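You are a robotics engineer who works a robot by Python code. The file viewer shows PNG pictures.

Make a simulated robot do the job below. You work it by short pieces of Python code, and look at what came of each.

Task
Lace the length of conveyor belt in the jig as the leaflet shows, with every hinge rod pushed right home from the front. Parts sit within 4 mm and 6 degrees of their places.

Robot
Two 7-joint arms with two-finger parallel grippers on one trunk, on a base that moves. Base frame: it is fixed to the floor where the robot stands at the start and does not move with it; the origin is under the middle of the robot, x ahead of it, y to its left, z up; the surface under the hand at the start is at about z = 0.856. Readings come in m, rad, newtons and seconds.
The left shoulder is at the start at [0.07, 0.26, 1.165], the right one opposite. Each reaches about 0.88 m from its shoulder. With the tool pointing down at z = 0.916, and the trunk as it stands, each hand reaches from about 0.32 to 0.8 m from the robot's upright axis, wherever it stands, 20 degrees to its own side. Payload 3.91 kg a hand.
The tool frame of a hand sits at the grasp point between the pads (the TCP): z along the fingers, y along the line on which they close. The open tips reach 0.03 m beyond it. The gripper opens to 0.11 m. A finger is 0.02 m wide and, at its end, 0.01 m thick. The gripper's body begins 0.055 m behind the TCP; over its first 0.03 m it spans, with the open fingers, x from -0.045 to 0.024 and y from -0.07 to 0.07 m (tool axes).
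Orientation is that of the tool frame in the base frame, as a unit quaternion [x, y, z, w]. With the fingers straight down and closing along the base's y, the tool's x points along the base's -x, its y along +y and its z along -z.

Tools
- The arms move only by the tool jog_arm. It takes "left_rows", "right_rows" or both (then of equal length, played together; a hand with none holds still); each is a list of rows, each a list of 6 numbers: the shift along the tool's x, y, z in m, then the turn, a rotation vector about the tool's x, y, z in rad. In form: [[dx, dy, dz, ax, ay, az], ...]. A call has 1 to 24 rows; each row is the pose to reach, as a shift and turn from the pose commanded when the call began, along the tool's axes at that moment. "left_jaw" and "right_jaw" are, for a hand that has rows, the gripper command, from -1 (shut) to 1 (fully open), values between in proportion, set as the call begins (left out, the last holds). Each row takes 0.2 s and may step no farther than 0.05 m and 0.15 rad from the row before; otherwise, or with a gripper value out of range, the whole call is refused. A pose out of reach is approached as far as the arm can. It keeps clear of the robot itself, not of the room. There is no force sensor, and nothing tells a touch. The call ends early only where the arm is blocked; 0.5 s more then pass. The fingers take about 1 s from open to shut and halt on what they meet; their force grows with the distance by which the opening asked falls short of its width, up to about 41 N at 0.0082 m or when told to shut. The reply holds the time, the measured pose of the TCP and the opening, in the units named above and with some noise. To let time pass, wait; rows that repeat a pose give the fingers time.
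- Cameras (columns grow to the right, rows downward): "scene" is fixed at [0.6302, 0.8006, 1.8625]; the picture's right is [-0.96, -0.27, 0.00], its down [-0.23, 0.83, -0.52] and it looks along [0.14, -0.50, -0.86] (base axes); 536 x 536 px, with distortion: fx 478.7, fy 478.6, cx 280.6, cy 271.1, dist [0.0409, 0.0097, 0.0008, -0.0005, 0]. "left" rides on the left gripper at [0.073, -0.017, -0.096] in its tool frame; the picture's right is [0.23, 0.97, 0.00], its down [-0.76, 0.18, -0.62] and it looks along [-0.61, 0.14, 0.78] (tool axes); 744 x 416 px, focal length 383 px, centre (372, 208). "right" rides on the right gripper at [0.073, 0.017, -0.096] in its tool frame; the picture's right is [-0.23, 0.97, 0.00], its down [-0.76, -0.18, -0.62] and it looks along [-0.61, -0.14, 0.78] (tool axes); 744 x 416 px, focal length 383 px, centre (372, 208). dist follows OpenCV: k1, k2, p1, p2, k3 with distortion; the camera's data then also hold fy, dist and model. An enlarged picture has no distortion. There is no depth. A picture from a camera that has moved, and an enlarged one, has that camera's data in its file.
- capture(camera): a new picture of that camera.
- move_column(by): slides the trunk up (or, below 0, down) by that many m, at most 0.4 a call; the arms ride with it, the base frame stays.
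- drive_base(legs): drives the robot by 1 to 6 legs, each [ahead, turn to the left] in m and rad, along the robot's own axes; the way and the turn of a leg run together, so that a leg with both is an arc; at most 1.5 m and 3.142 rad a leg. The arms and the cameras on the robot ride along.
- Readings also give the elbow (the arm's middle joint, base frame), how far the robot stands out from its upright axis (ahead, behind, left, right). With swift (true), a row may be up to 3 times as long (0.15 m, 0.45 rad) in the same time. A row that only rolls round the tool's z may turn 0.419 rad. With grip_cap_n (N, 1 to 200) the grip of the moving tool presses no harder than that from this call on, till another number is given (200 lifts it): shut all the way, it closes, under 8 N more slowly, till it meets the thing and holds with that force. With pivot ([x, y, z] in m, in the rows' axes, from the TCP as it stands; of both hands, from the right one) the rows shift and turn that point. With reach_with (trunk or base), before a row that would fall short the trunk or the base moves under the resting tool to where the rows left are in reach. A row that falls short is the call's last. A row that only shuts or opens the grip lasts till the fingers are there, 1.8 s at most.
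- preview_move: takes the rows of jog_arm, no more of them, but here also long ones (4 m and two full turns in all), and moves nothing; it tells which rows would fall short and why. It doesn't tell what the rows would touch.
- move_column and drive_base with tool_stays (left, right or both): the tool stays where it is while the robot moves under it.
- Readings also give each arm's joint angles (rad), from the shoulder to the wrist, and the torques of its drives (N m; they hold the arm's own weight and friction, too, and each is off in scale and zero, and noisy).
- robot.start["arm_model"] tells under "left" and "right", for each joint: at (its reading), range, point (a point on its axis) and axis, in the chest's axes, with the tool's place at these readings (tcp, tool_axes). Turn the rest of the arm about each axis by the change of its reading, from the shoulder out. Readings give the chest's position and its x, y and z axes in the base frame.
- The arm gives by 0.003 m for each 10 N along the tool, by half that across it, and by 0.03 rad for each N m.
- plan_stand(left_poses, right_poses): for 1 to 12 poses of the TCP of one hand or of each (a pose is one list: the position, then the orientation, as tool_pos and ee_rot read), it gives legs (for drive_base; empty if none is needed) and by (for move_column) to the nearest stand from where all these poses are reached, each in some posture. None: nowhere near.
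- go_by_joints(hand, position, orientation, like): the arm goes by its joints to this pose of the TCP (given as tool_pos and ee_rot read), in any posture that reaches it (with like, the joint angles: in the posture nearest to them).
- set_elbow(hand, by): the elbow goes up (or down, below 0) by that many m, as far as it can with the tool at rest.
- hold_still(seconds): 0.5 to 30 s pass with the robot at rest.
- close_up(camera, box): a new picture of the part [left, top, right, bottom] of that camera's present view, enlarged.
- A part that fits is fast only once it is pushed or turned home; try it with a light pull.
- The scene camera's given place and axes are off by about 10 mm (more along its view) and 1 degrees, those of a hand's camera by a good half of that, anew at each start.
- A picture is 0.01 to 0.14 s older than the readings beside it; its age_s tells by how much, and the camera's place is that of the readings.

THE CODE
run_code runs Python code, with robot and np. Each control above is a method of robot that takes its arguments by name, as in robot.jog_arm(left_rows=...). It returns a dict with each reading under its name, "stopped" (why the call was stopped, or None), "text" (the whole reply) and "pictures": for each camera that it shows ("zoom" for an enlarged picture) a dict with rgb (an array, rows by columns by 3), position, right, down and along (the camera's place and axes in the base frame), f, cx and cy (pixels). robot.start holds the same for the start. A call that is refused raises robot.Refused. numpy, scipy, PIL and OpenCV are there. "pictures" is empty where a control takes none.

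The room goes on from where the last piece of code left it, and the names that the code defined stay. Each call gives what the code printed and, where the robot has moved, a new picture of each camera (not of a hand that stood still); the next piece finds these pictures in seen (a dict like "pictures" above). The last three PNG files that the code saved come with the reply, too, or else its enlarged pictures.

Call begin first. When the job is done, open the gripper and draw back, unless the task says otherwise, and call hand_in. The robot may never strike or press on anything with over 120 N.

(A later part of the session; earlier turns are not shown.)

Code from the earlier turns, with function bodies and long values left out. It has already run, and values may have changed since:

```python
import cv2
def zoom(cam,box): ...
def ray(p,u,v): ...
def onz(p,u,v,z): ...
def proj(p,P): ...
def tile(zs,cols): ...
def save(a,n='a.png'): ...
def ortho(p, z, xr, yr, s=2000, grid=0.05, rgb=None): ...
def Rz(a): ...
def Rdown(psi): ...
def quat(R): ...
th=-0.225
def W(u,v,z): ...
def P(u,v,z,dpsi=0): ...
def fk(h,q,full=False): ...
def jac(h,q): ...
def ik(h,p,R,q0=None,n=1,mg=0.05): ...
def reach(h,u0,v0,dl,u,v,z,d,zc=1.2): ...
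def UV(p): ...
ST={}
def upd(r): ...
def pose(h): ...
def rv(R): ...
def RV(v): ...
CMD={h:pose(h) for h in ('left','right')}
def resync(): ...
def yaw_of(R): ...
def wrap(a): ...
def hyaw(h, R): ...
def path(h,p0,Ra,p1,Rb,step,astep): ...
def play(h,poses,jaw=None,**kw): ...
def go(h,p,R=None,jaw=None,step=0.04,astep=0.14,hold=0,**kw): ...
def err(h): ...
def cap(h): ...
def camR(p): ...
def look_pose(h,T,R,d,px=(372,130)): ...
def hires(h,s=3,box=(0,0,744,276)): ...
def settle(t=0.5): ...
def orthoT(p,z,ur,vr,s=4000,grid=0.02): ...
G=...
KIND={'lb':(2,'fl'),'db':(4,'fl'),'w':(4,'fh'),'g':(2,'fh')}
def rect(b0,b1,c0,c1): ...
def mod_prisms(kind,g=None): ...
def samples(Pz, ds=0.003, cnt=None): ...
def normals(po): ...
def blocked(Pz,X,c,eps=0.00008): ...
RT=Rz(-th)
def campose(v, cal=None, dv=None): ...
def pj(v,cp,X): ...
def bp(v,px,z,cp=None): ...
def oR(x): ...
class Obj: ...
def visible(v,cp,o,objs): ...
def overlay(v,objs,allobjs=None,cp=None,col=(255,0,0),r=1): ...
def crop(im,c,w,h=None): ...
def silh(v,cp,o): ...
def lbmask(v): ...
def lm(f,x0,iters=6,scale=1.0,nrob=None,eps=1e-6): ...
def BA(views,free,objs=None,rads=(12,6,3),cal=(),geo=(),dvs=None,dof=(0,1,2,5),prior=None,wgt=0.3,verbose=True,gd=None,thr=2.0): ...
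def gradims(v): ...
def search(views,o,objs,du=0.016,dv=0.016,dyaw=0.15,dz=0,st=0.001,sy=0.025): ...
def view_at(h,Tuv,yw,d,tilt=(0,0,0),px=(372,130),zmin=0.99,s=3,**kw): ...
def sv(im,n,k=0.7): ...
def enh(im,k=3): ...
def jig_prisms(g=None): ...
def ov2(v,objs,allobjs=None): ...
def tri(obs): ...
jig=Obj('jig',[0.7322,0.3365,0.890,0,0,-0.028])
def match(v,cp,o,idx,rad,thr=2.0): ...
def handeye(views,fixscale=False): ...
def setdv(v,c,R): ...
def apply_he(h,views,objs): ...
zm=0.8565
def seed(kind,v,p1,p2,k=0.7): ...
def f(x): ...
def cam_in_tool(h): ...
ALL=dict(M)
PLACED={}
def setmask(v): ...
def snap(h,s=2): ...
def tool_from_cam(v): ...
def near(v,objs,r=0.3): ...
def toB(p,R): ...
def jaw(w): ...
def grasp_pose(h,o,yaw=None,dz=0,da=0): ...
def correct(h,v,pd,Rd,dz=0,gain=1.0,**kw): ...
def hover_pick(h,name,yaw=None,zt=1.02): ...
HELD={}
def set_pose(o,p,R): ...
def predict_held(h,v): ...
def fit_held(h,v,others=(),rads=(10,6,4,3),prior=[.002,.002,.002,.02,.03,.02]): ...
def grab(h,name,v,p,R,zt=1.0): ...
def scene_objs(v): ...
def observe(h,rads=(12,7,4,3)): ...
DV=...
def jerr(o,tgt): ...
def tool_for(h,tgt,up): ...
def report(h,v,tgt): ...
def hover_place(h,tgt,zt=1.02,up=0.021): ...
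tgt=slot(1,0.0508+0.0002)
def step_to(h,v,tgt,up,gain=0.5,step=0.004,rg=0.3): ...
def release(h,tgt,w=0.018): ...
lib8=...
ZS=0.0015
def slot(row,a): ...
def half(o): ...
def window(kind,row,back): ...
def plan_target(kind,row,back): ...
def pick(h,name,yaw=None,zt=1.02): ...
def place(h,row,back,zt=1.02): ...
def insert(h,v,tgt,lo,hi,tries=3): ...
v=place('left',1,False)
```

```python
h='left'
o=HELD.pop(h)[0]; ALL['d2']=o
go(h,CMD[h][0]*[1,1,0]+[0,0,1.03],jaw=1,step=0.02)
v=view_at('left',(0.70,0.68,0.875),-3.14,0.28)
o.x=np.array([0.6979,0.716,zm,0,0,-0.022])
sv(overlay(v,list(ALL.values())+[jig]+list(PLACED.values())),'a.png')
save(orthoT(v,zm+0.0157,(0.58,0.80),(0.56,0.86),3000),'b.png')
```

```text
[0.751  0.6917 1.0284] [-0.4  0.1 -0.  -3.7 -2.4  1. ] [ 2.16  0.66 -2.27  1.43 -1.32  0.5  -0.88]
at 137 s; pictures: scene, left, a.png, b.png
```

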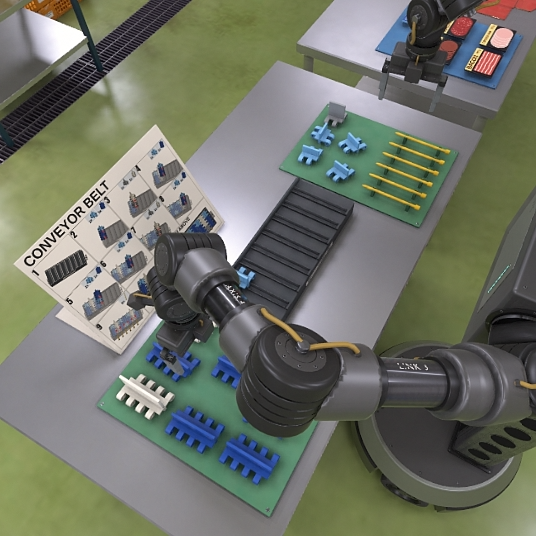

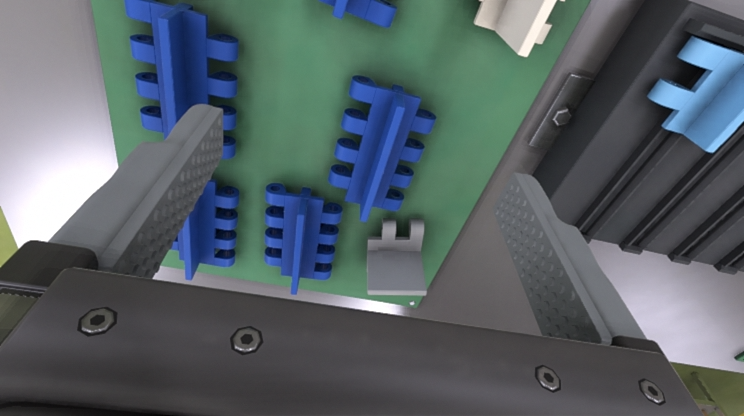

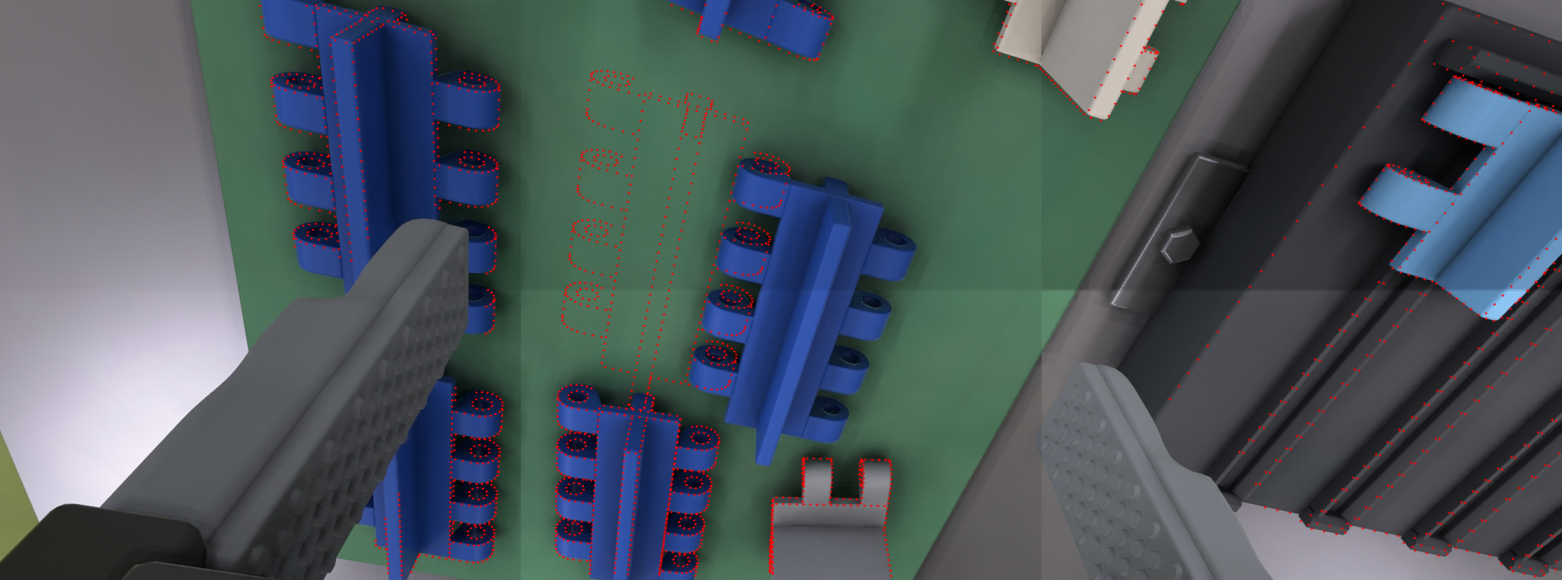

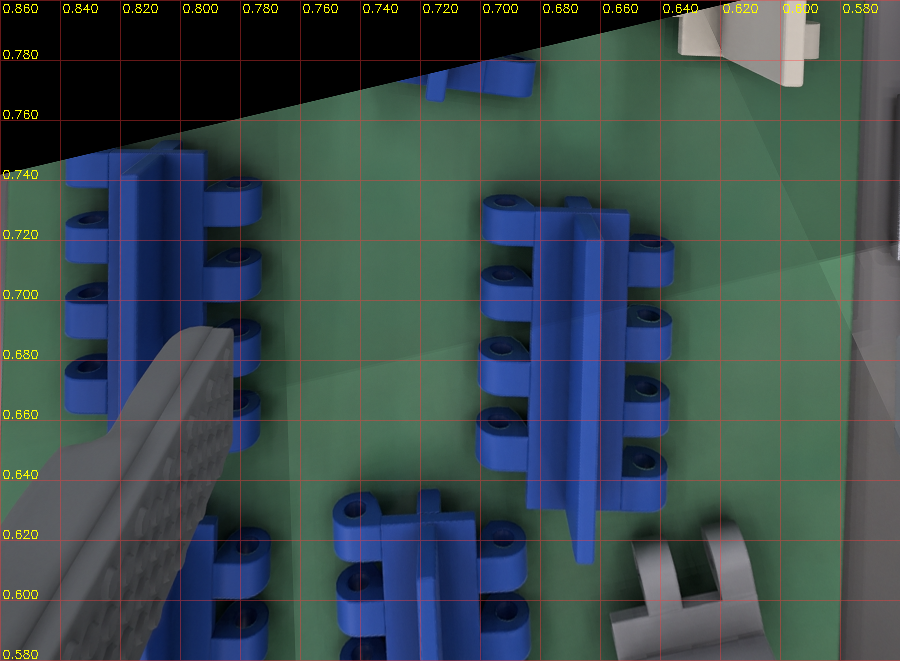

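```python
lib9=r'''
def quality(v,o,objs):
    cp=campose(v); idx=visible(v,cp,o,objs)
    if len(idx)<25: return None
    i2,pt,n,w=match(v,cp,o,idx,4); r=np.abs(((pj(v,cp,o.w(o.S['X'][i2]))-pt)*n).sum(1))
    return round(float((r<1.3).sum()/len(idx)),2)
def audit(v,objs,lim=0.45):
    names={id(o):k for k,o in list(ALL.items())+list(PLACED.items())}
    q={names.get(id(o),o.name or o.kind):quality(v,o,objs) for o in objs}
    bad={k:a for k,a in q.items() if a is not None and a<lim}
    if bad: print('  POOR FIT',bad)
    return q
def pick(h,name,yaw=None,zt=1.02):
    global LASTV
    v,objs,p,R=hover_pick(h,name,yaw,zt); v['objs']=objs; LASTV=v
    q=audit(v,objs); print(q); assert q[name]>0.6,'target not where expected'
    return grab(h,name,v,p,R,zt)
def grab(h,name,v,p,R,zt=1.0):
    global LASTV
    o=ALL[name]
    correct(h,v,p,R,step=0.012,hold=1)
    go(h,CMD[h][0],jaw=jaw(0.010),hold=1)
    go(h,CMD[h][0],jaw=-1,hold=3); print('grip',ST[h+'_grip_width'])
    assert 0.003<ST[h+'_grip_width']<0.007,'bad grip'
    HELD[h]=(o,R.T@(o.x[:3]-p),R.T@oR(o.x)); del ALL[name]; o.name=name
    go(h,CMD[h][0]+[0,0,0.02],step=0.01)
    pc=CMD[h][0].copy();pc[2]=zt; go(h,pc,step=0.03)
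    v=snap(h); fit_held(h,v); v['objs']=[o]; LASTV=v; q=quality(v,o,[o]); print('grip',ST[h+'_grip_width'],'q',q); assert q>0.6 and ST[h+'_grip_width']>0.003
    return v
def observe(h,rads=(12,7,4,3)):
    global LASTV
    v=snap(h); objs=scene_objs(v); LASTV=v
    if h in HELD:
        assert ST[h+'_grip_width']>0.003,'lost it'
        v['dv']=DV.get(h,np.zeros(6))*0.5
        o=predict_held(h,v); o.nofit=True
        m0=v['mask'].copy(); v['mask']=m0|cv2.dilate(silh(v,campose(v),o),np.ones((15,15),np.uint8))
        e,_=BA([v],[],objs,rads=rads,dvs=(0.0015,0.002),verbose=False); v['mask']=m0; o.nofit=False
        o=predict_held(h,v); old=HELD[h]
        e2,_=BA([v],[o],objs+[o],rads=(8,4,3),dof=range(6),prior=[.001,.0005,.001,.005,.02,.005],verbose=False)
        pt,Rt=tool_from_cam(v); HELD[h]=(o,Rt.T@(o.x[:3]-pt),Rt.T@oR(o.x)); v['res']=(round(float(e),2),round(float(e2),2))
        v['slip']=np.r_[HELD[h][1]-old[1],rv(HELD[h][2]@old[2].T)]*1000; v['objs']=objs+[o]
    else:
        e,_=BA([v],[],objs,rads=rads,dvs=(0.0015,0.002),verbose=False); v['res']=(round(float(e),2),); v['objs']=objs
    v['q']=audit(v,v['objs'])
    DV[h]=v['dv']; return v
def report(h,v,tgt):
    e=jerr(HELD[h][0],tgt)
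    print(' err mm',(e[:3]*1000).round(2),'mrad',(e[3:]*1000).round(0),'res',v['res'],'slip',np.abs(v['slip'][:3]).max().round(1),np.abs(v['slip'][3:]).max().round(0)); return e
'''
exec(lib9)
o.x=np.array([0.680,0.668,zm,0,0,-0.022]); objs=list(ALL.values())+[jig]+list(PLACED.values())
search([v],o,objs,du=0.003,dv=0.003,dyaw=0.05); BA([v],[o],objs,rads=(8,5,3),dvs=(0.001,0.002),dof=(0,1,5)); print(o.x,audit(v,objs))
v=pick('left','d2')
save(overlay(v,v['objs']),'a.png')
```

```text
n 2350 median px 0.43 inl 0.84
[ 0.6818  0.666   0.8565  0.      0.     -0.0151] {'w1': 0.87, 'w2': None, 'd1': 0.79, 'd3': 0.88, 'd4': 0.91, 'd5': 0.91, 'gL': 0.74, 'lbA': None, 'lbB': None, 'lbC': None, 'lbD': None, 'gR': None, 'd2': 0.9, 'jig': 0.93, 'lbL': 0.54}
n 1053 median px 0.45 inl 0.82
hover err [-0.9 -1.6 -1.1] [-5.   0.2  1.6] q [ 2.05  0.8  -2.24  1.83 -1.18  0.24 -0.6 ]
{'w1': None, 'w2': None, 'd1': None, 'd3': 0.78, 'd4': 0.89, 'd5': 0.83, 'gL': 0.62, 'd2': 0.89, 'jig': 1.0, 'lbL': None}
grip 0.0049
in hand [ 0.1 -0.5 50.1] moved [ 0.1 -0.5  0.4] [ 2. -4.  3.] res 0.39
grip 0.0049 q 0.89
at 146 s; pictures: scene, left, a.png
```

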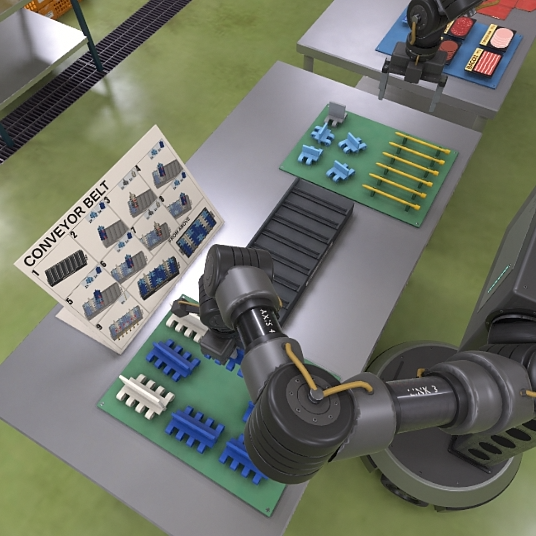

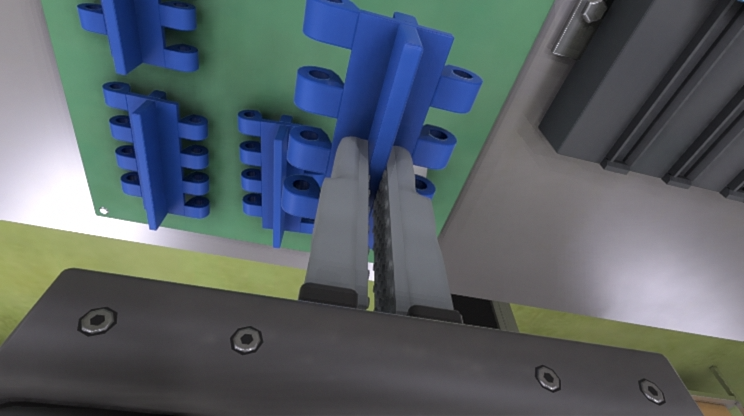

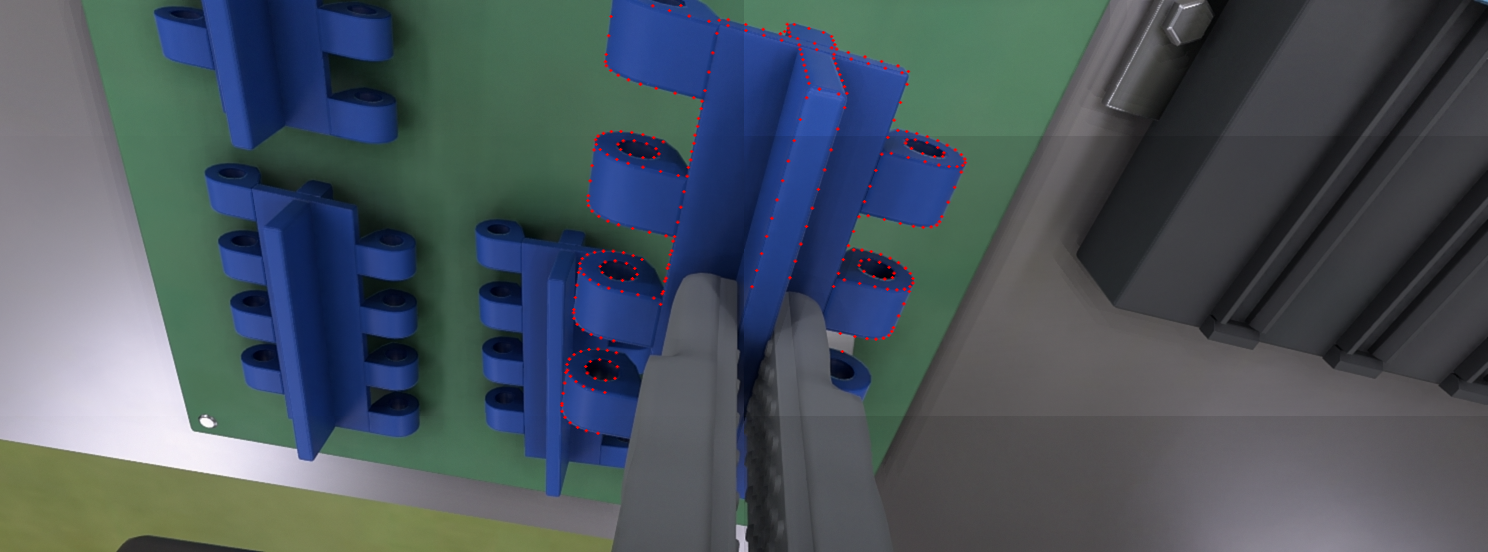

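```python
v=place('left',1,False)
v=release('left',HELD['left'][0].tgt); print(audit(v,v['objs']))
save(overlay(v,v['objs']),'a.png')
```

```text
window -1.0 0.45 aim -0.3
 err mm [-0.47 -0.51 23.65] mrad [-4. -6. -1.] res (0.27, 0.31) slip 0.2 5.0
 err mm [-0.97 -1.38 20.72] mrad [-5. -6. -1.] res (0.26, 0.33) slip 0.0 1.0
 err mm [-1.18  0.17 17.98] mrad [ 3. -3. -0.] res (0.26, 0.35) slip 0.0 1.0
 err mm [-0.01  0.52 18.51] mrad [ 2. -2. -1.] res (0.24, 0.38) slip 0.0 0.0
 err mm [ 0.52  0.36 12.77] mrad [ 2. -2. -1.] res (0.26, 0.39) slip 0.0 0.0
 err mm [ 0.01 -0.44  5.43] mrad [ 3. -1. -1.] res (0.24, 0.4) slip 0.1 2.0
 err mm [ 0.36 -0.31 -0.17] mrad [ 1.  7. -0.] res (0.22, 0.3) slip 0.0 2.0
rests d2 [-25.28 152.06   0.92] err [ 0.42 -0.34 -0.58  2.66 -0.29 -0.19]
{'jig': 0.99, 'lbL': None, 'd2': 0.88, 'w1': None, 'd1': None, 'd4': 0.93, 'gL': 0.86}
at 161 s; pictures: scene, left, a.png
```

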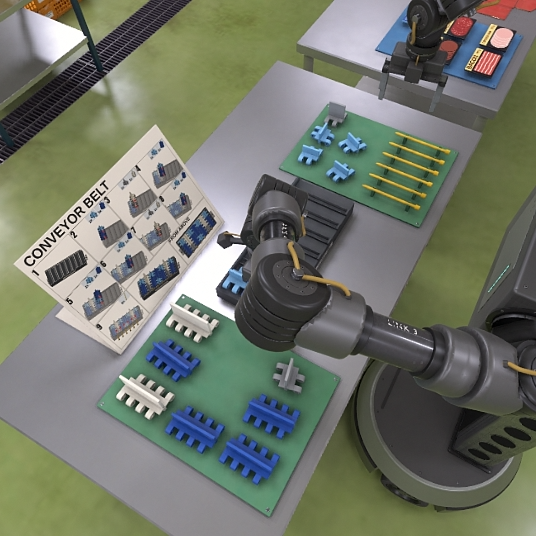

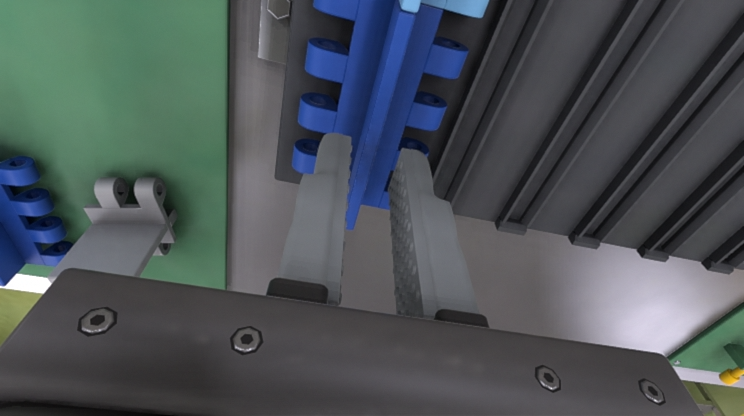

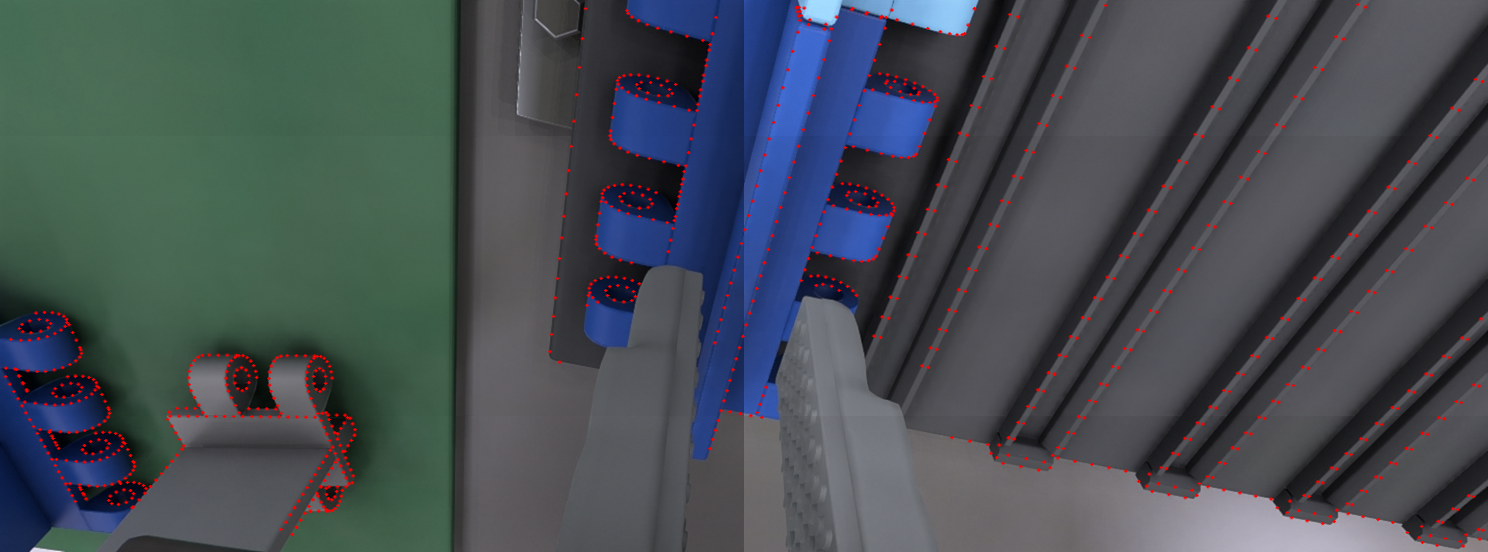

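```python
lib10=r'''
def survey(h,row,extra=(),a=0.075,z=1.02,show=2):
    global LASTV
    p=jig.w(np.array([a,(4-row)*0.0508-0.0,0]));p[2]=z
    pc=CMD[h][0].copy();pc[2]=z; go(h,pc)
    go(h,*toB(p,Rdown((-np.pi if h=='left' else np.pi)+jig.x[5])),jaw=jaw(0.05),hold=1)
    v=snap(h); objs=scene_objs(v); v['dv']=DV.get(h,np.zeros(6))*0.5; v['objs']=objs; LASTV=v
    BA([v],[],objs,rads=(12,7,4),dvs=(0.0015,0.002),verbose=False)
    fr=[o for o in PLACED.values() if abs(jig.l(o.x[:3])[1]/0.0508-(4-row))<1.5]
    BA([v]+list(extra),fr,objs,rads=(5,3),dvs=(0.0015,0.002),dof=range(6),prior=[.001,.001,.0002,.005,.003,.01],verbose=False)
    q=audit(v,objs)
    for o in fr:
        l=jig.l(o.x[:3]); an=(0.0762-half(o))*np.sign(l[0]); r_=round(l[1]/0.0508)
        print('  ',o.name,'row',4-r_,(jerr(o,np.array([an,r_*0.0508,ZS]))*1000).round(2),q.get(o.name))
    return v
'''
exec(lib10)
v=survey('left',1,[v])
v=pick('left','w1')
v=place('left',2,True)
save(overlay(v,v['objs']),'a.png')
```

```text
lbL row 1 [-0.14 -0.35 -0.01  0.13 -0.73  1.46] 0.93
   d2 row 1 [ 0.09 -0.31 -0.57  2.32 -0.48  0.12] 0.95
n 1474 median px 0.34 inl 0.87
hover err [-2.5 -1.2 -0.7] [-5.3 -0.1  1.7] q [ 1.93  0.35 -2.33  1.04 -1.17  0.6  -0.9 ]
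{'w1': 0.9, 'w2': 0.83, 'd1': 0.91, 'd3': 0.89, 'jig': 0.69, 'lbL': 0.72, 'd2': 0.9}
grip 0.0053
in hand [-1.1 -0.5 49.6] moved [-1.1 -0.5 -0.1] [-1.  9.  1.] res 0.32
grip 0.0053 q 0.85
window -0.78 0.73 aim 0.1
 err mm [-0.6  -2.05 22.86] mrad [ 0. -0.  2.] res (0.34, 0.36) slip 0.1 2.0
 err mm [-0.61 -0.02 19.45] mrad [ 0. -2.  2.] res (0.31, 0.31) slip 0.0 1.0
 err mm [-0.27  0.06 18.82] mrad [-0. -1.  2.] res (0.31, 0.31) slip 0.0 0.0
 err mm [-0.11  0.63 12.42] mrad [-0. -0.  2.] res (0.35, 0.32) slip 0.0 1.0
 err mm [0.21 0.32 4.89] mrad [-0.  2.  2.] res (0.35, 0.28) slip 0.1 3.0
 err mm [-0.06 -0.14  0.01] mrad [-1. -1.  2.] res (0.36, 0.26) slip 0.0 1.0
at 183 s; pictures: scene, left, a.png
```

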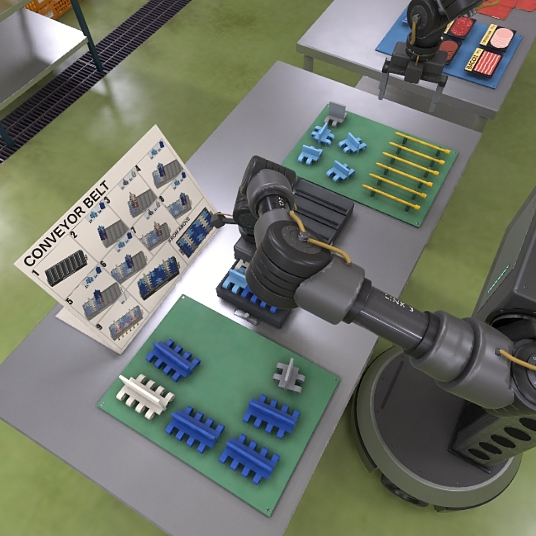

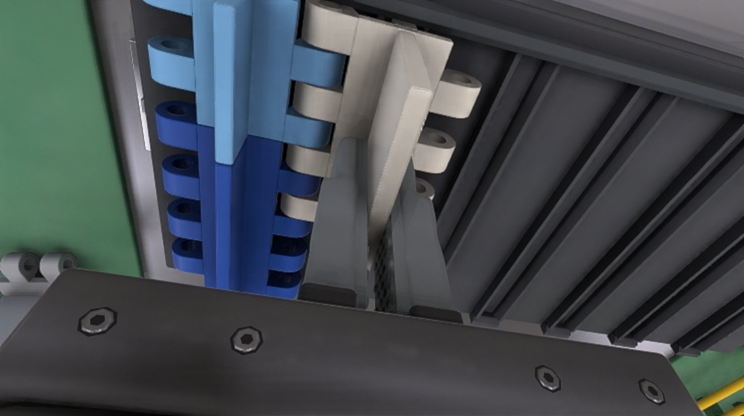

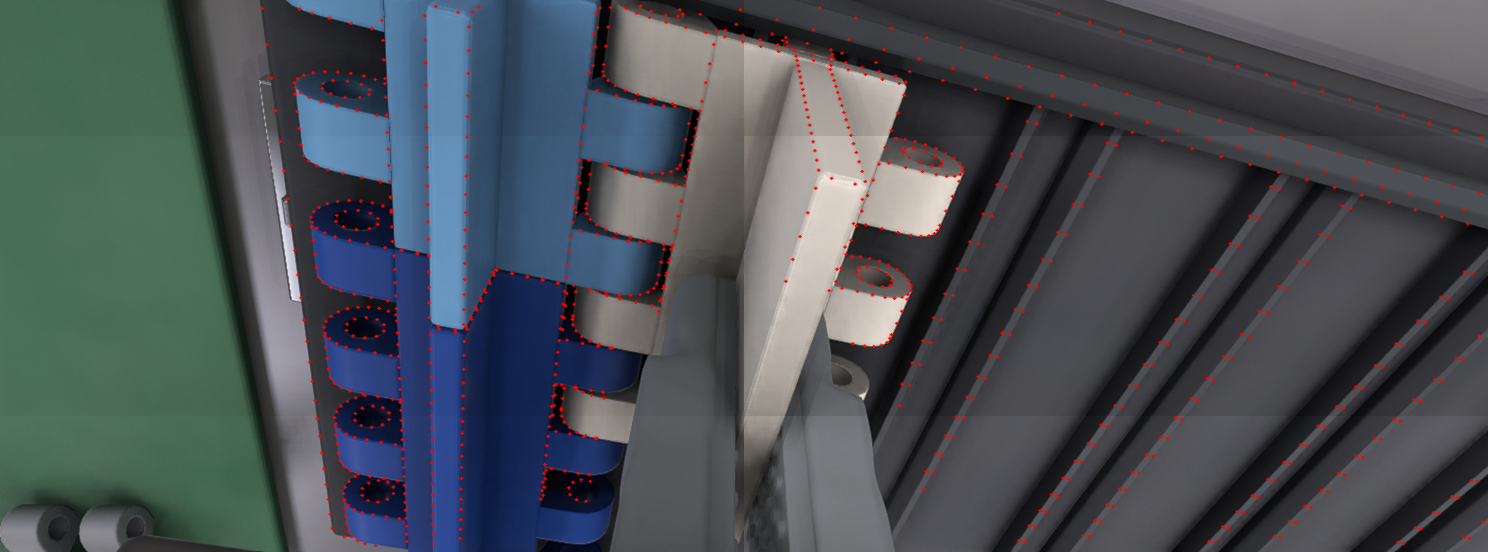

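```python
v=release('left',HELD['left'][0].tgt)
v=survey('left',2,[v],z=1.03)
v=pick('left','gL',yaw=-1.5,zt=1.035)
v=place('left',2,False,zt=1.035)
save(overlay(v,v['objs']),'a.png')
```

```text
rests w1 [ 25.63 101.41   1.5 ] err [ 0.13 -0.19  0.   -1.05 -4.46  2.46]
   lbL row 1 [-0.09 -0.64 -0.   -0.55 -0.87  2.02] 0.94
   d2 row 1 [ 0.1  -0.43 -0.56  0.66 -0.36  1.91] 0.93
   w1 row 2 [ 0.29 -0.28  0.   -0.98 -4.37  2.02] 0.92
n 380 median px 0.26 inl 0.89
hover err [-1.3 -0.3 -0.6] [ 1.3 -1.8 -4.7] q [ 2.18  0.87 -2.2   2.29 -1.22  0.19  1.56]
{'d1': 0.94, 'd3': None, 'd4': None, 'd5': None, 'gL': 0.89, 'jig': None, 'd2': None}
grip 0.0049
in hand [ 0.8 -0.4 50.1] moved [ 0.8 -0.4  0.4] [-3. -9. -1.] res 0.34
grip 0.0049 q 0.84
window -0.77 0.89 aim -0.17
 err mm [-0.53 -0.69 22.59] mrad [-1. -4.  4.] res (0.27, 0.32) slip 0.2 7.0
 err mm [-0.84  0.54 21.8 ] mrad [-1. -6. -4.] res (0.25, 0.24) slip 0.0 3.0
 err mm [-0.76 -0.74 18.26] mrad [-1. -7. -5.] res (0.25, 0.3) slip 0.1 1.0
 err mm [ 0.33 -0.21 17.98] mrad [-1. -8. -5.] res (0.25, 0.21) slip 0.1 3.0
 err mm [-0.54 -0.05 12.79] mrad [-1. -8. -5.] res (0.31, 0.24) slip 0.0 1.0
 err mm [ 0.48 -1.09  5.68] mrad [-1. -8.  4.] res (0.3, 0.23) slip 0.0 1.0
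 err mm [-0.07  0.1  -0.11] mrad [ 1. -1.  3.] res (0.32, 0.2) slip 0.0 0.0
at 214 s; pictures: scene, left, a.png
```

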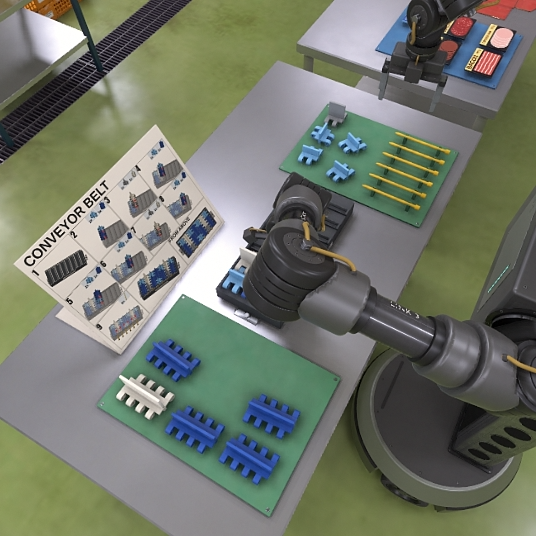

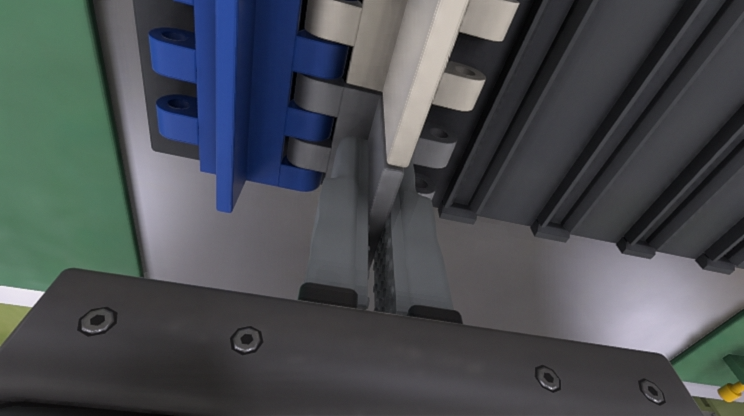

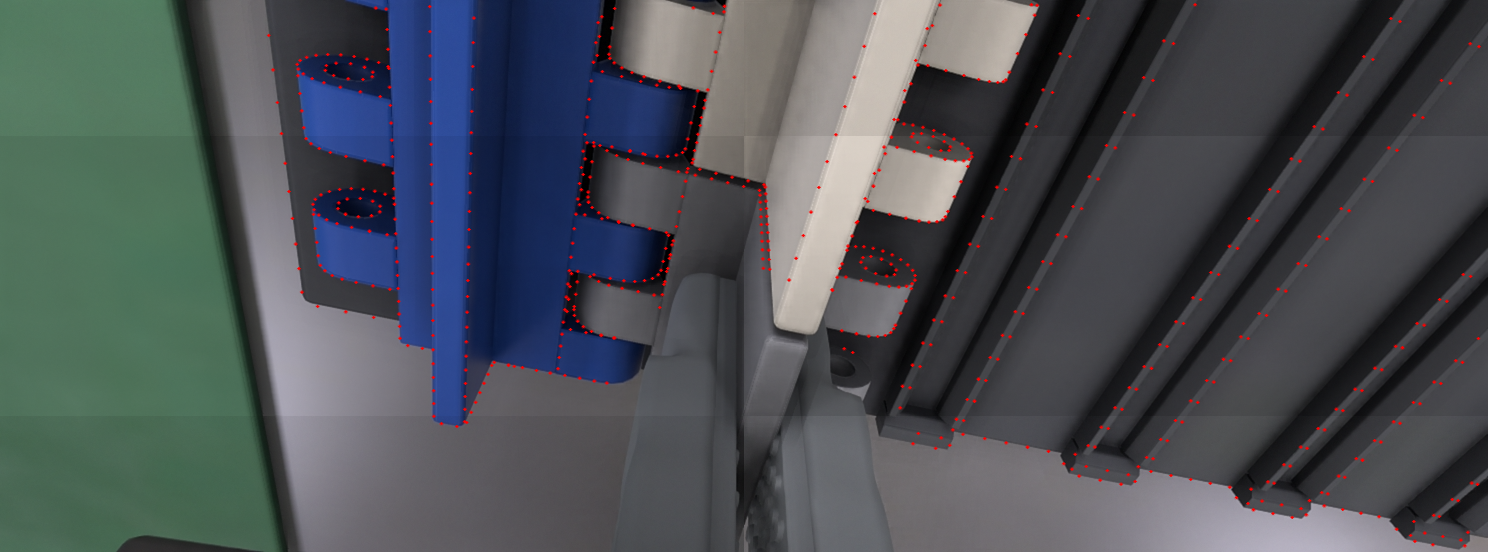

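```python
v=release('left',HELD['left'][0].tgt)
v=survey('left',2,[v],z=1.035,a=0.03)
go('left',W(0.68,0.70,1.07))
bx=ST['robot x, y, heading']; u0,v0,_=UV(np.array([bx[0],bx[1],0])); print(u0,v0,bx[2]-th)
def rj(h,dl,row,a):
    p=jig.w(slot(row,a)); return max(reach(h,u0,v0,dl,p[0],p[1],z,np.pi,zc=1.166)[0] for z in (0.94,1.035))
for dl in (-0.4,-0.3,-0.2,-0.1,0,0.1,0.2,0.3):
    print(dl,'L',[int(1000*rj('left',dl,*a)) for a in [(3,-.025),(4,.025),(5,-.025),(6,.025),(7,-.025)]],[int(1000*reach('left',u0,v0,dl,*ALL[k].x[:2],0.906,np.pi,zc=1.166)[0]) for k in ('d1','d3','d5','w2')],
          'R',[int(1000*rj('right',dl,*a)) for a in [(3,.05),(4,-.05),(5,.05),(6,-.05),(7,.05)]],[int(1000*reach('right',u0,v0,dl,*ALL[k].x[:2],0.906,np.pi,zc=1.166)[0]) for k in ('lbC','lbD','gR')])
```

```text
rests gL [-51.2  101.58   1.23] err [-0.23 -0.02 -0.27 -0.72  4.24  2.95]
   lbL row 1 [-0.2  -0.63  0.01 -0.99 -0.88  2.09] 0.94
   d2 row 1 [-0.31 -0.39 -0.54 -0.85 -0.62  0.37] 0.86
   w1 row 2 [ 0.11 -0.29 -0.   -0.04 -3.99  1.9 ] 0.95
   gL row 2 [-0.61 -0.04 -0.28 -0.28  3.98  3.69] 0.87
0.16857055473740326 0.2961745061201658 -0.012999999999999984
-0.4 L [0, 0, 0, 0, 0] [0, 0, 0, 0] R [153, 78, 97, 17, 52] [43, 51, 61]
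-0.3 L [0, 0, 0, 0, 0] [0, 14, 0, 0] R [121, 46, 67, 0, 21] [23, 31, 41]
-0.2 L [0, 0, 0, 0, 0] [0, 0, 51, 0] R [91, 16, 36, 0, 0] [4, 12, 22]
-0.1 L [0, 0, 0, 0, 0] [0, 0, 2, 0] R [60, 0, 5, 0, 0] [0, 0, 5]
0 L [0, 0, 0, 5, 13] [0, 0, 0, 0] R [30, 0, 0, 0, 0] [0, 0, 0]
0.1 L [0, 0, 0, 35, 42] [0, 0, 0, 16] R [0, 0, 0, 0, 0] [0, 0, 0]
0.2 L [0, 13, 12, 64, 73] [10, 0, 0, 33] R [0, 0, 0, 0, 0] [0, 0, 0]
0.3 L [0, 43, 42, 95, 104] [29, 0, 0, 52] R [0, 0, 0, 0, 0] [0, 0, 0]
at 222 s; pictures: scene, left, 615_zoom.png, 616_zoom.png, 617_zoom.png
```

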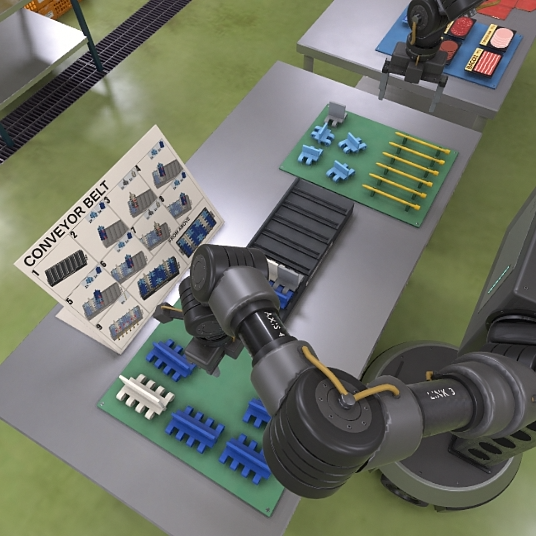

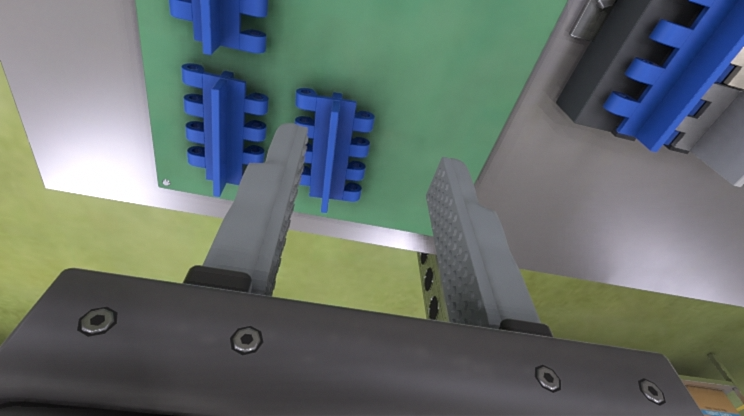

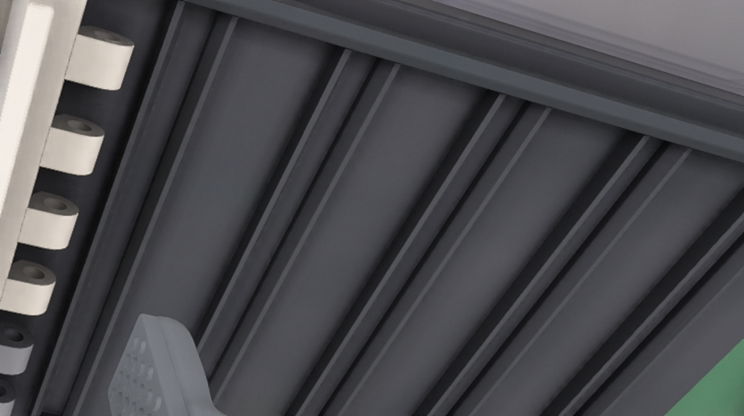

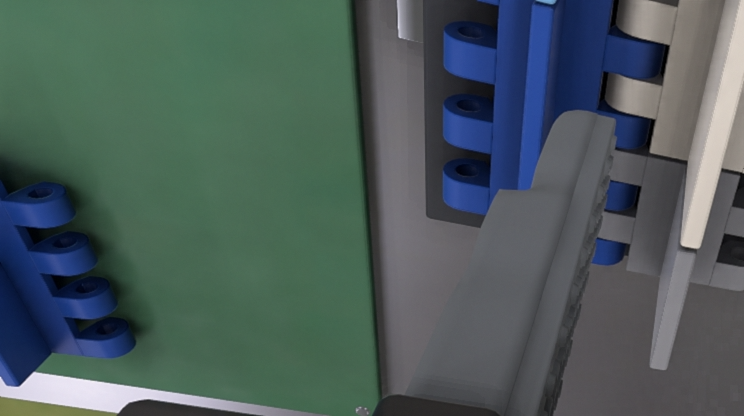

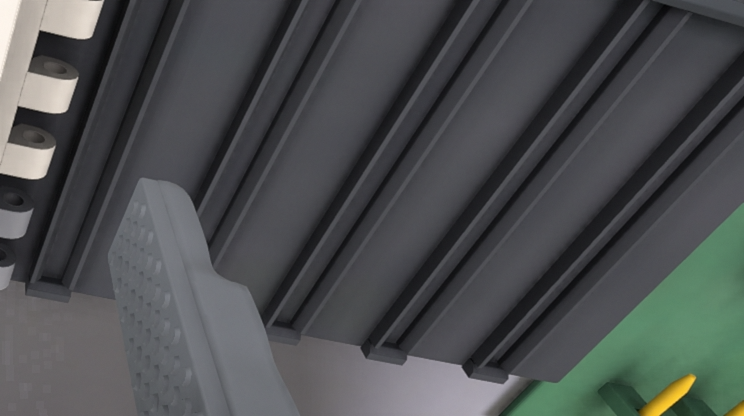

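```python
def turn_to(dl):
    d=dl-(ST['robot x, y, heading'][2]-th)
    r=upd(robot.drive_base(legs=[[0,float(d)]])); print(r['stopped'],r['robot x, y, heading']); settle(); resync()
turn_to(0.2)
go('right',W(0.80,0.13,1.06),Rdown(th+np.pi),jaw=jaw(0.05),hold=1)
v=observe('right',rads=(20,12,7,4,3)); print(v['dv']*1000,v['q'],err('right'))
save(overlay(v,v['objs']),'a.png')
```

```text
None [0.2313, 0.2478, -0.027]
[-0.6563  0.7465  0.5379  0.0779 -0.1022 -1.3755] {'jig': 0.83, 'lbA': 0.91, 'lbB': 0.91, 'lbC': None, 'lbD': None, 'gR': None} [ 1.   1.5 -0.5  0.2 -2.  -1.4]
at 227 s; pictures: scene, right, left, a.png
```

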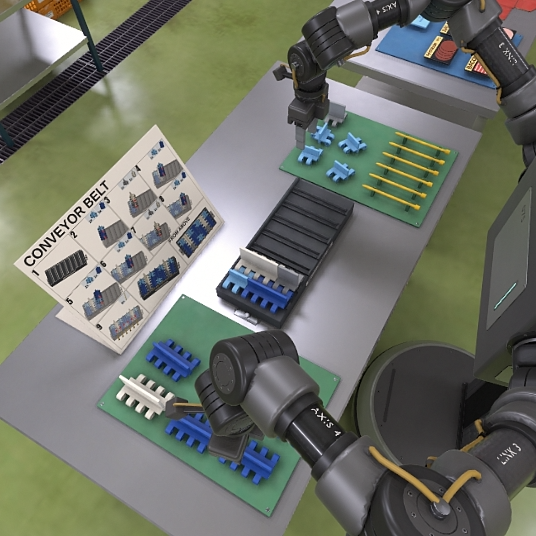

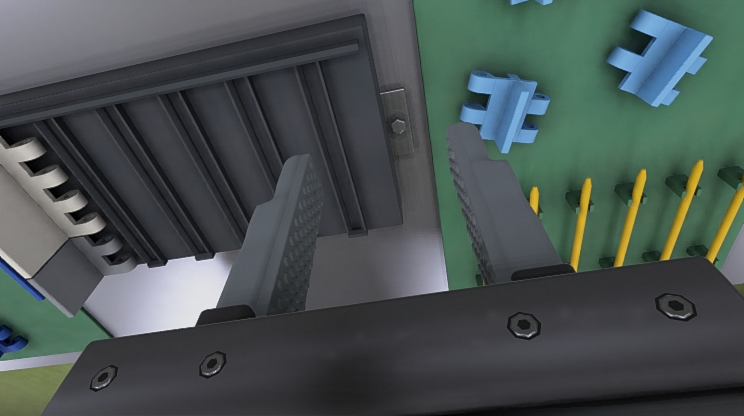

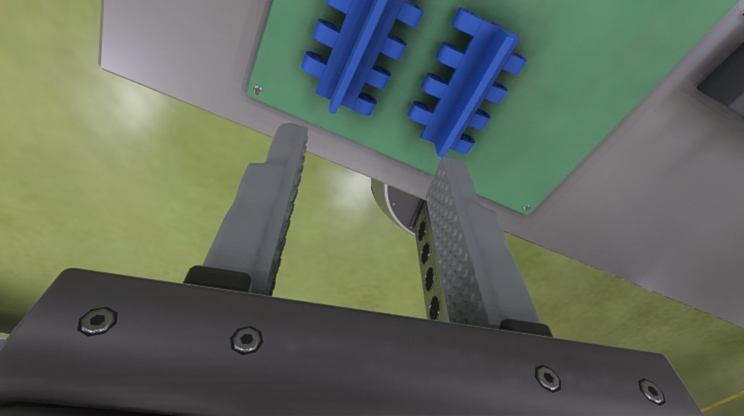

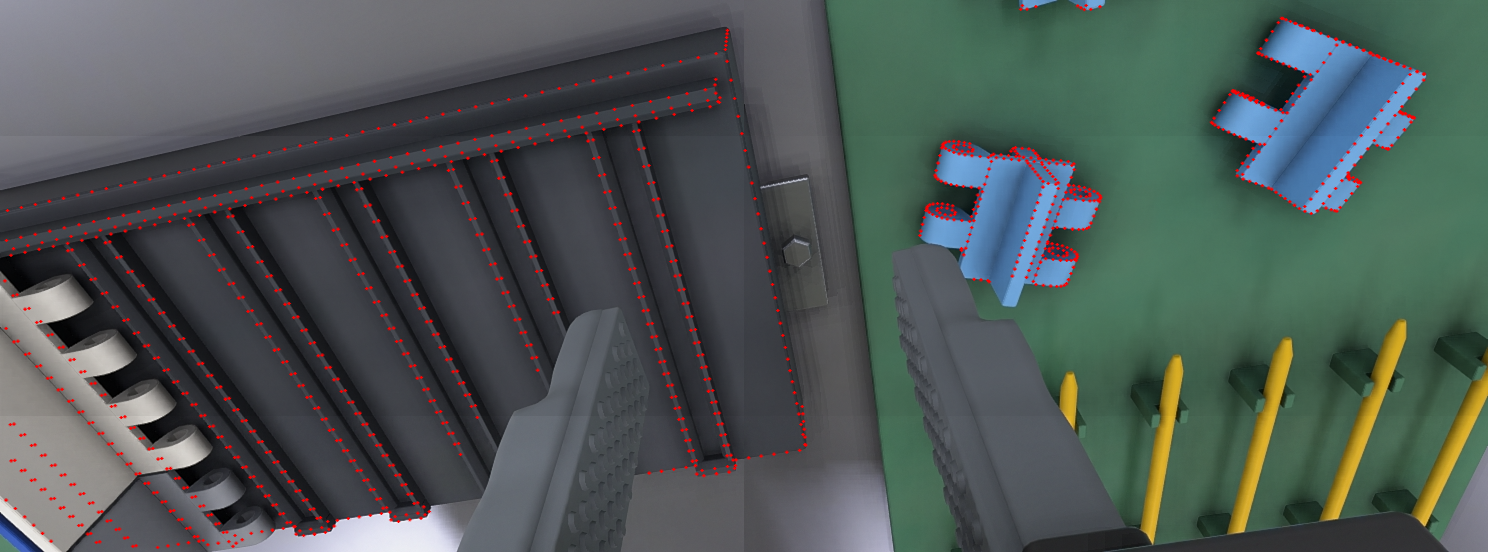

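```python
def near(v,objs,r=0.4):
    c=campose(v)[0]; return [o for o in objs if o.kind=='jig' or np.linalg.norm(o.x[:2]-c[:2])<r]
v=pick('right','lbD',yaw=1.7,zt=1.035)
v=place('right',3,True,zt=1.035)
save(overlay(v,v['objs']),'a.png')
```

```text
n 736 median px 0.31 inl 0.87
hover err [-0.7 -0.7  0.5] [ 4.8 -2.3  5.1] q [ 1.98  0.76 -2.31  1.27 -1.22  0.41  0.63]
{'lbA': 0.91, 'lbB': 0.92, 'lbC': 0.89, 'lbD': 0.85, 'gR': None, 'jig': None}
grip 0.0046
in hand [ 0.7  0.4 49.7] moved [0.7 0.4 0. ] [ -0. -12.  -1.] res 0.35
grip 0.0046 q 0.89
window -0.76 0.8 aim 0.1
 err mm [-0.56  1.12 24.15] mrad [-2. -5. -3.] res (0.4, 0.28) slip 0.1 5.0
 err mm [ 0.42  0.52 19.79] mrad [-3. -7. -3.] res (0.4, 0.28) slip 0.0 2.0
 err mm [ 0.24 -0.63 18.53] mrad [-3. -7. -3.] res (0.44, 0.22) slip 0.0 1.0
 err mm [-0.61  0.23 11.92] mrad [-3. -6. -3.] res (0.42, 0.26) slip 0.0 1.0
 err mm [0.07 0.02 5.13] mrad [ 4. -1. -3.] res (0.45, 0.25) slip 0.0 1.0
 err mm [ 0.51 -0.22  0.92] mrad [ 5. -1. -3.] res (0.45, 0.29) slip 0.1 1.0
 err mm [-0.   -0.15  0.32] mrad [ 5. -2. -3.] res (0.43, 0.3) slip 0.0 0.0
at 252 s; pictures: scene, right, a.png
```

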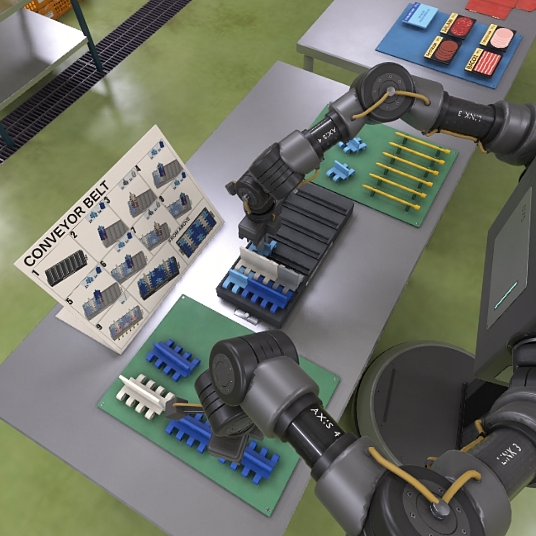

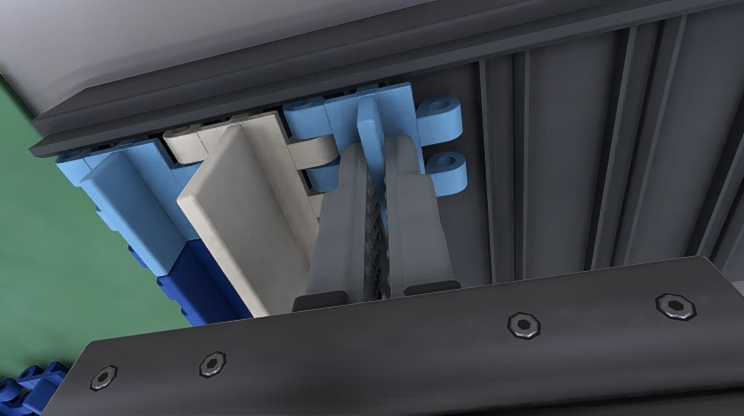

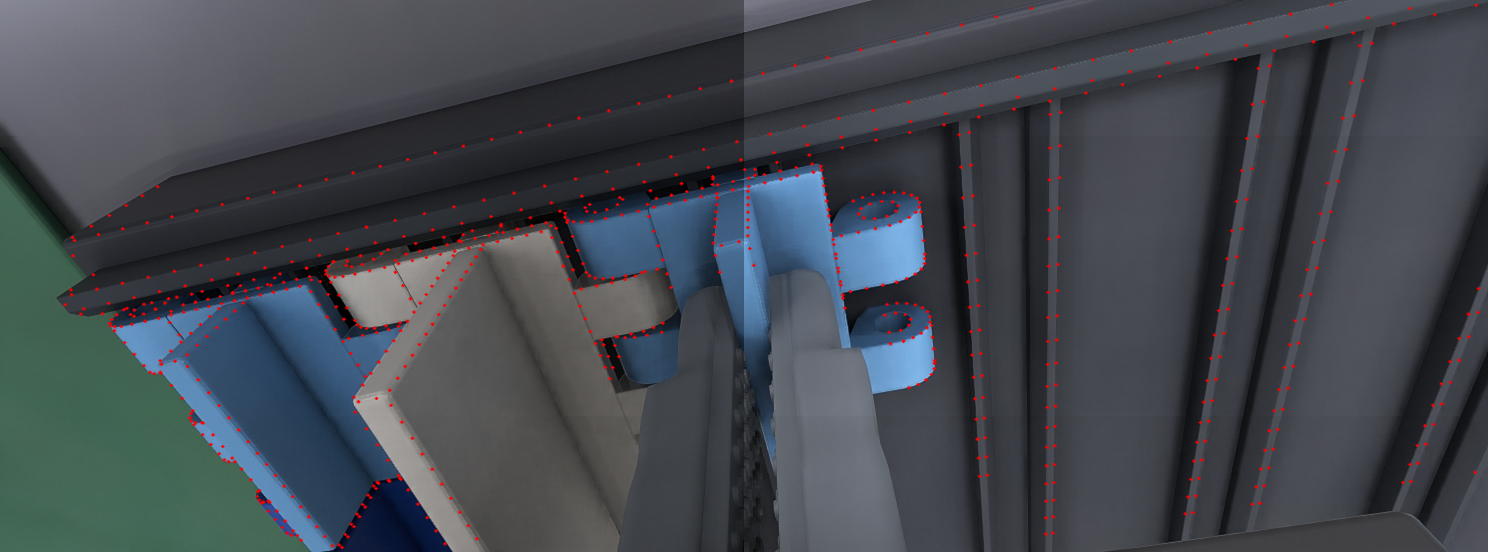

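```python
v=release('right',HELD['right'][0].tgt)
v=survey('right',3,[v],z=1.035,a=0.04)
def park(h):
    if h=='right': go(h,W(0.72,-0.02,1.06))
    else: go(h,W(0.68,0.70,1.06))
park('right')
v=pick('left','d4',zt=1.035)
v=place('left',3,False,zt=1.035)
sv(overlay(v,v['objs']),'a.png')
```

```text
rests lbD [50.77 50.65  1.57] err [-0.13 -0.15  0.07 -1.57 -3.28  5.68]
   w1 row 2 [ 0.25 -0.48 -0.01  1.48 -3.9   0.6 ] 0.81
   gL row 2 [-0.48 -0.1  -0.28 -0.95  3.87  4.95] 0.88
   lbD row 3 [-0.05 -0.24  0.05 -1.84 -3.11  5.59] 0.86
n 698 median px 0.39 inl 0.87
hover err [0.4 0.4 1.2] [1.5 1.6 3.8] q [ 2.06  0.74 -2.22  1.99 -1.16  0.21 -0.54]
{'w2': None, 'd1': None, 'd3': None, 'd4': 0.91, 'd5': 0.9, 'jig': None, 'lbL': None, 'd2': None, 'w1': None, 'gL': None, 'lbD': None}
grip 0.0051
in hand [ 0.9 -0.4 50. ] moved [ 0.9 -0.4  0.3] [1. 1. 1.] res 0.36
grip 0.0051 q 0.89
window -0.62 0.39 aim -0.12
 err mm [-1.38 -0.88 23.42] mrad [ -4. -10.   1.] res (0.25, 0.38) slip 0.4 8.0
 err mm [ 0.45  0.42 21.16] mrad [ 4. -7.  0.] res (0.26, 0.47) slip 0.1 1.0
 err mm [-0.16  0.03 18.59] mrad [0. 1. 1.] res (0.26, 0.42) slip 0.0 0.0
 err mm [-0.12  0.48 12.44] mrad [-0.  1.  0.] res (0.25, 0.48) slip 0.1 0.0
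 err mm [0.27 0.33 4.9 ] mrad [ 0.  3. -1.] res (0.24, 0.52) slip 0.1 2.0
 err mm [ 0.01 -0.33  0.78] mrad [ 1.  4. -0.] res (0.29, 0.42) slip 0.0 1.0
 err mm [-0.21  0.18  0.06] mrad [ 2.  1. -1.] res (0.29, 0.47) slip 0.1 1.0
at 282 s; pictures: scene, right, left, a.png
```

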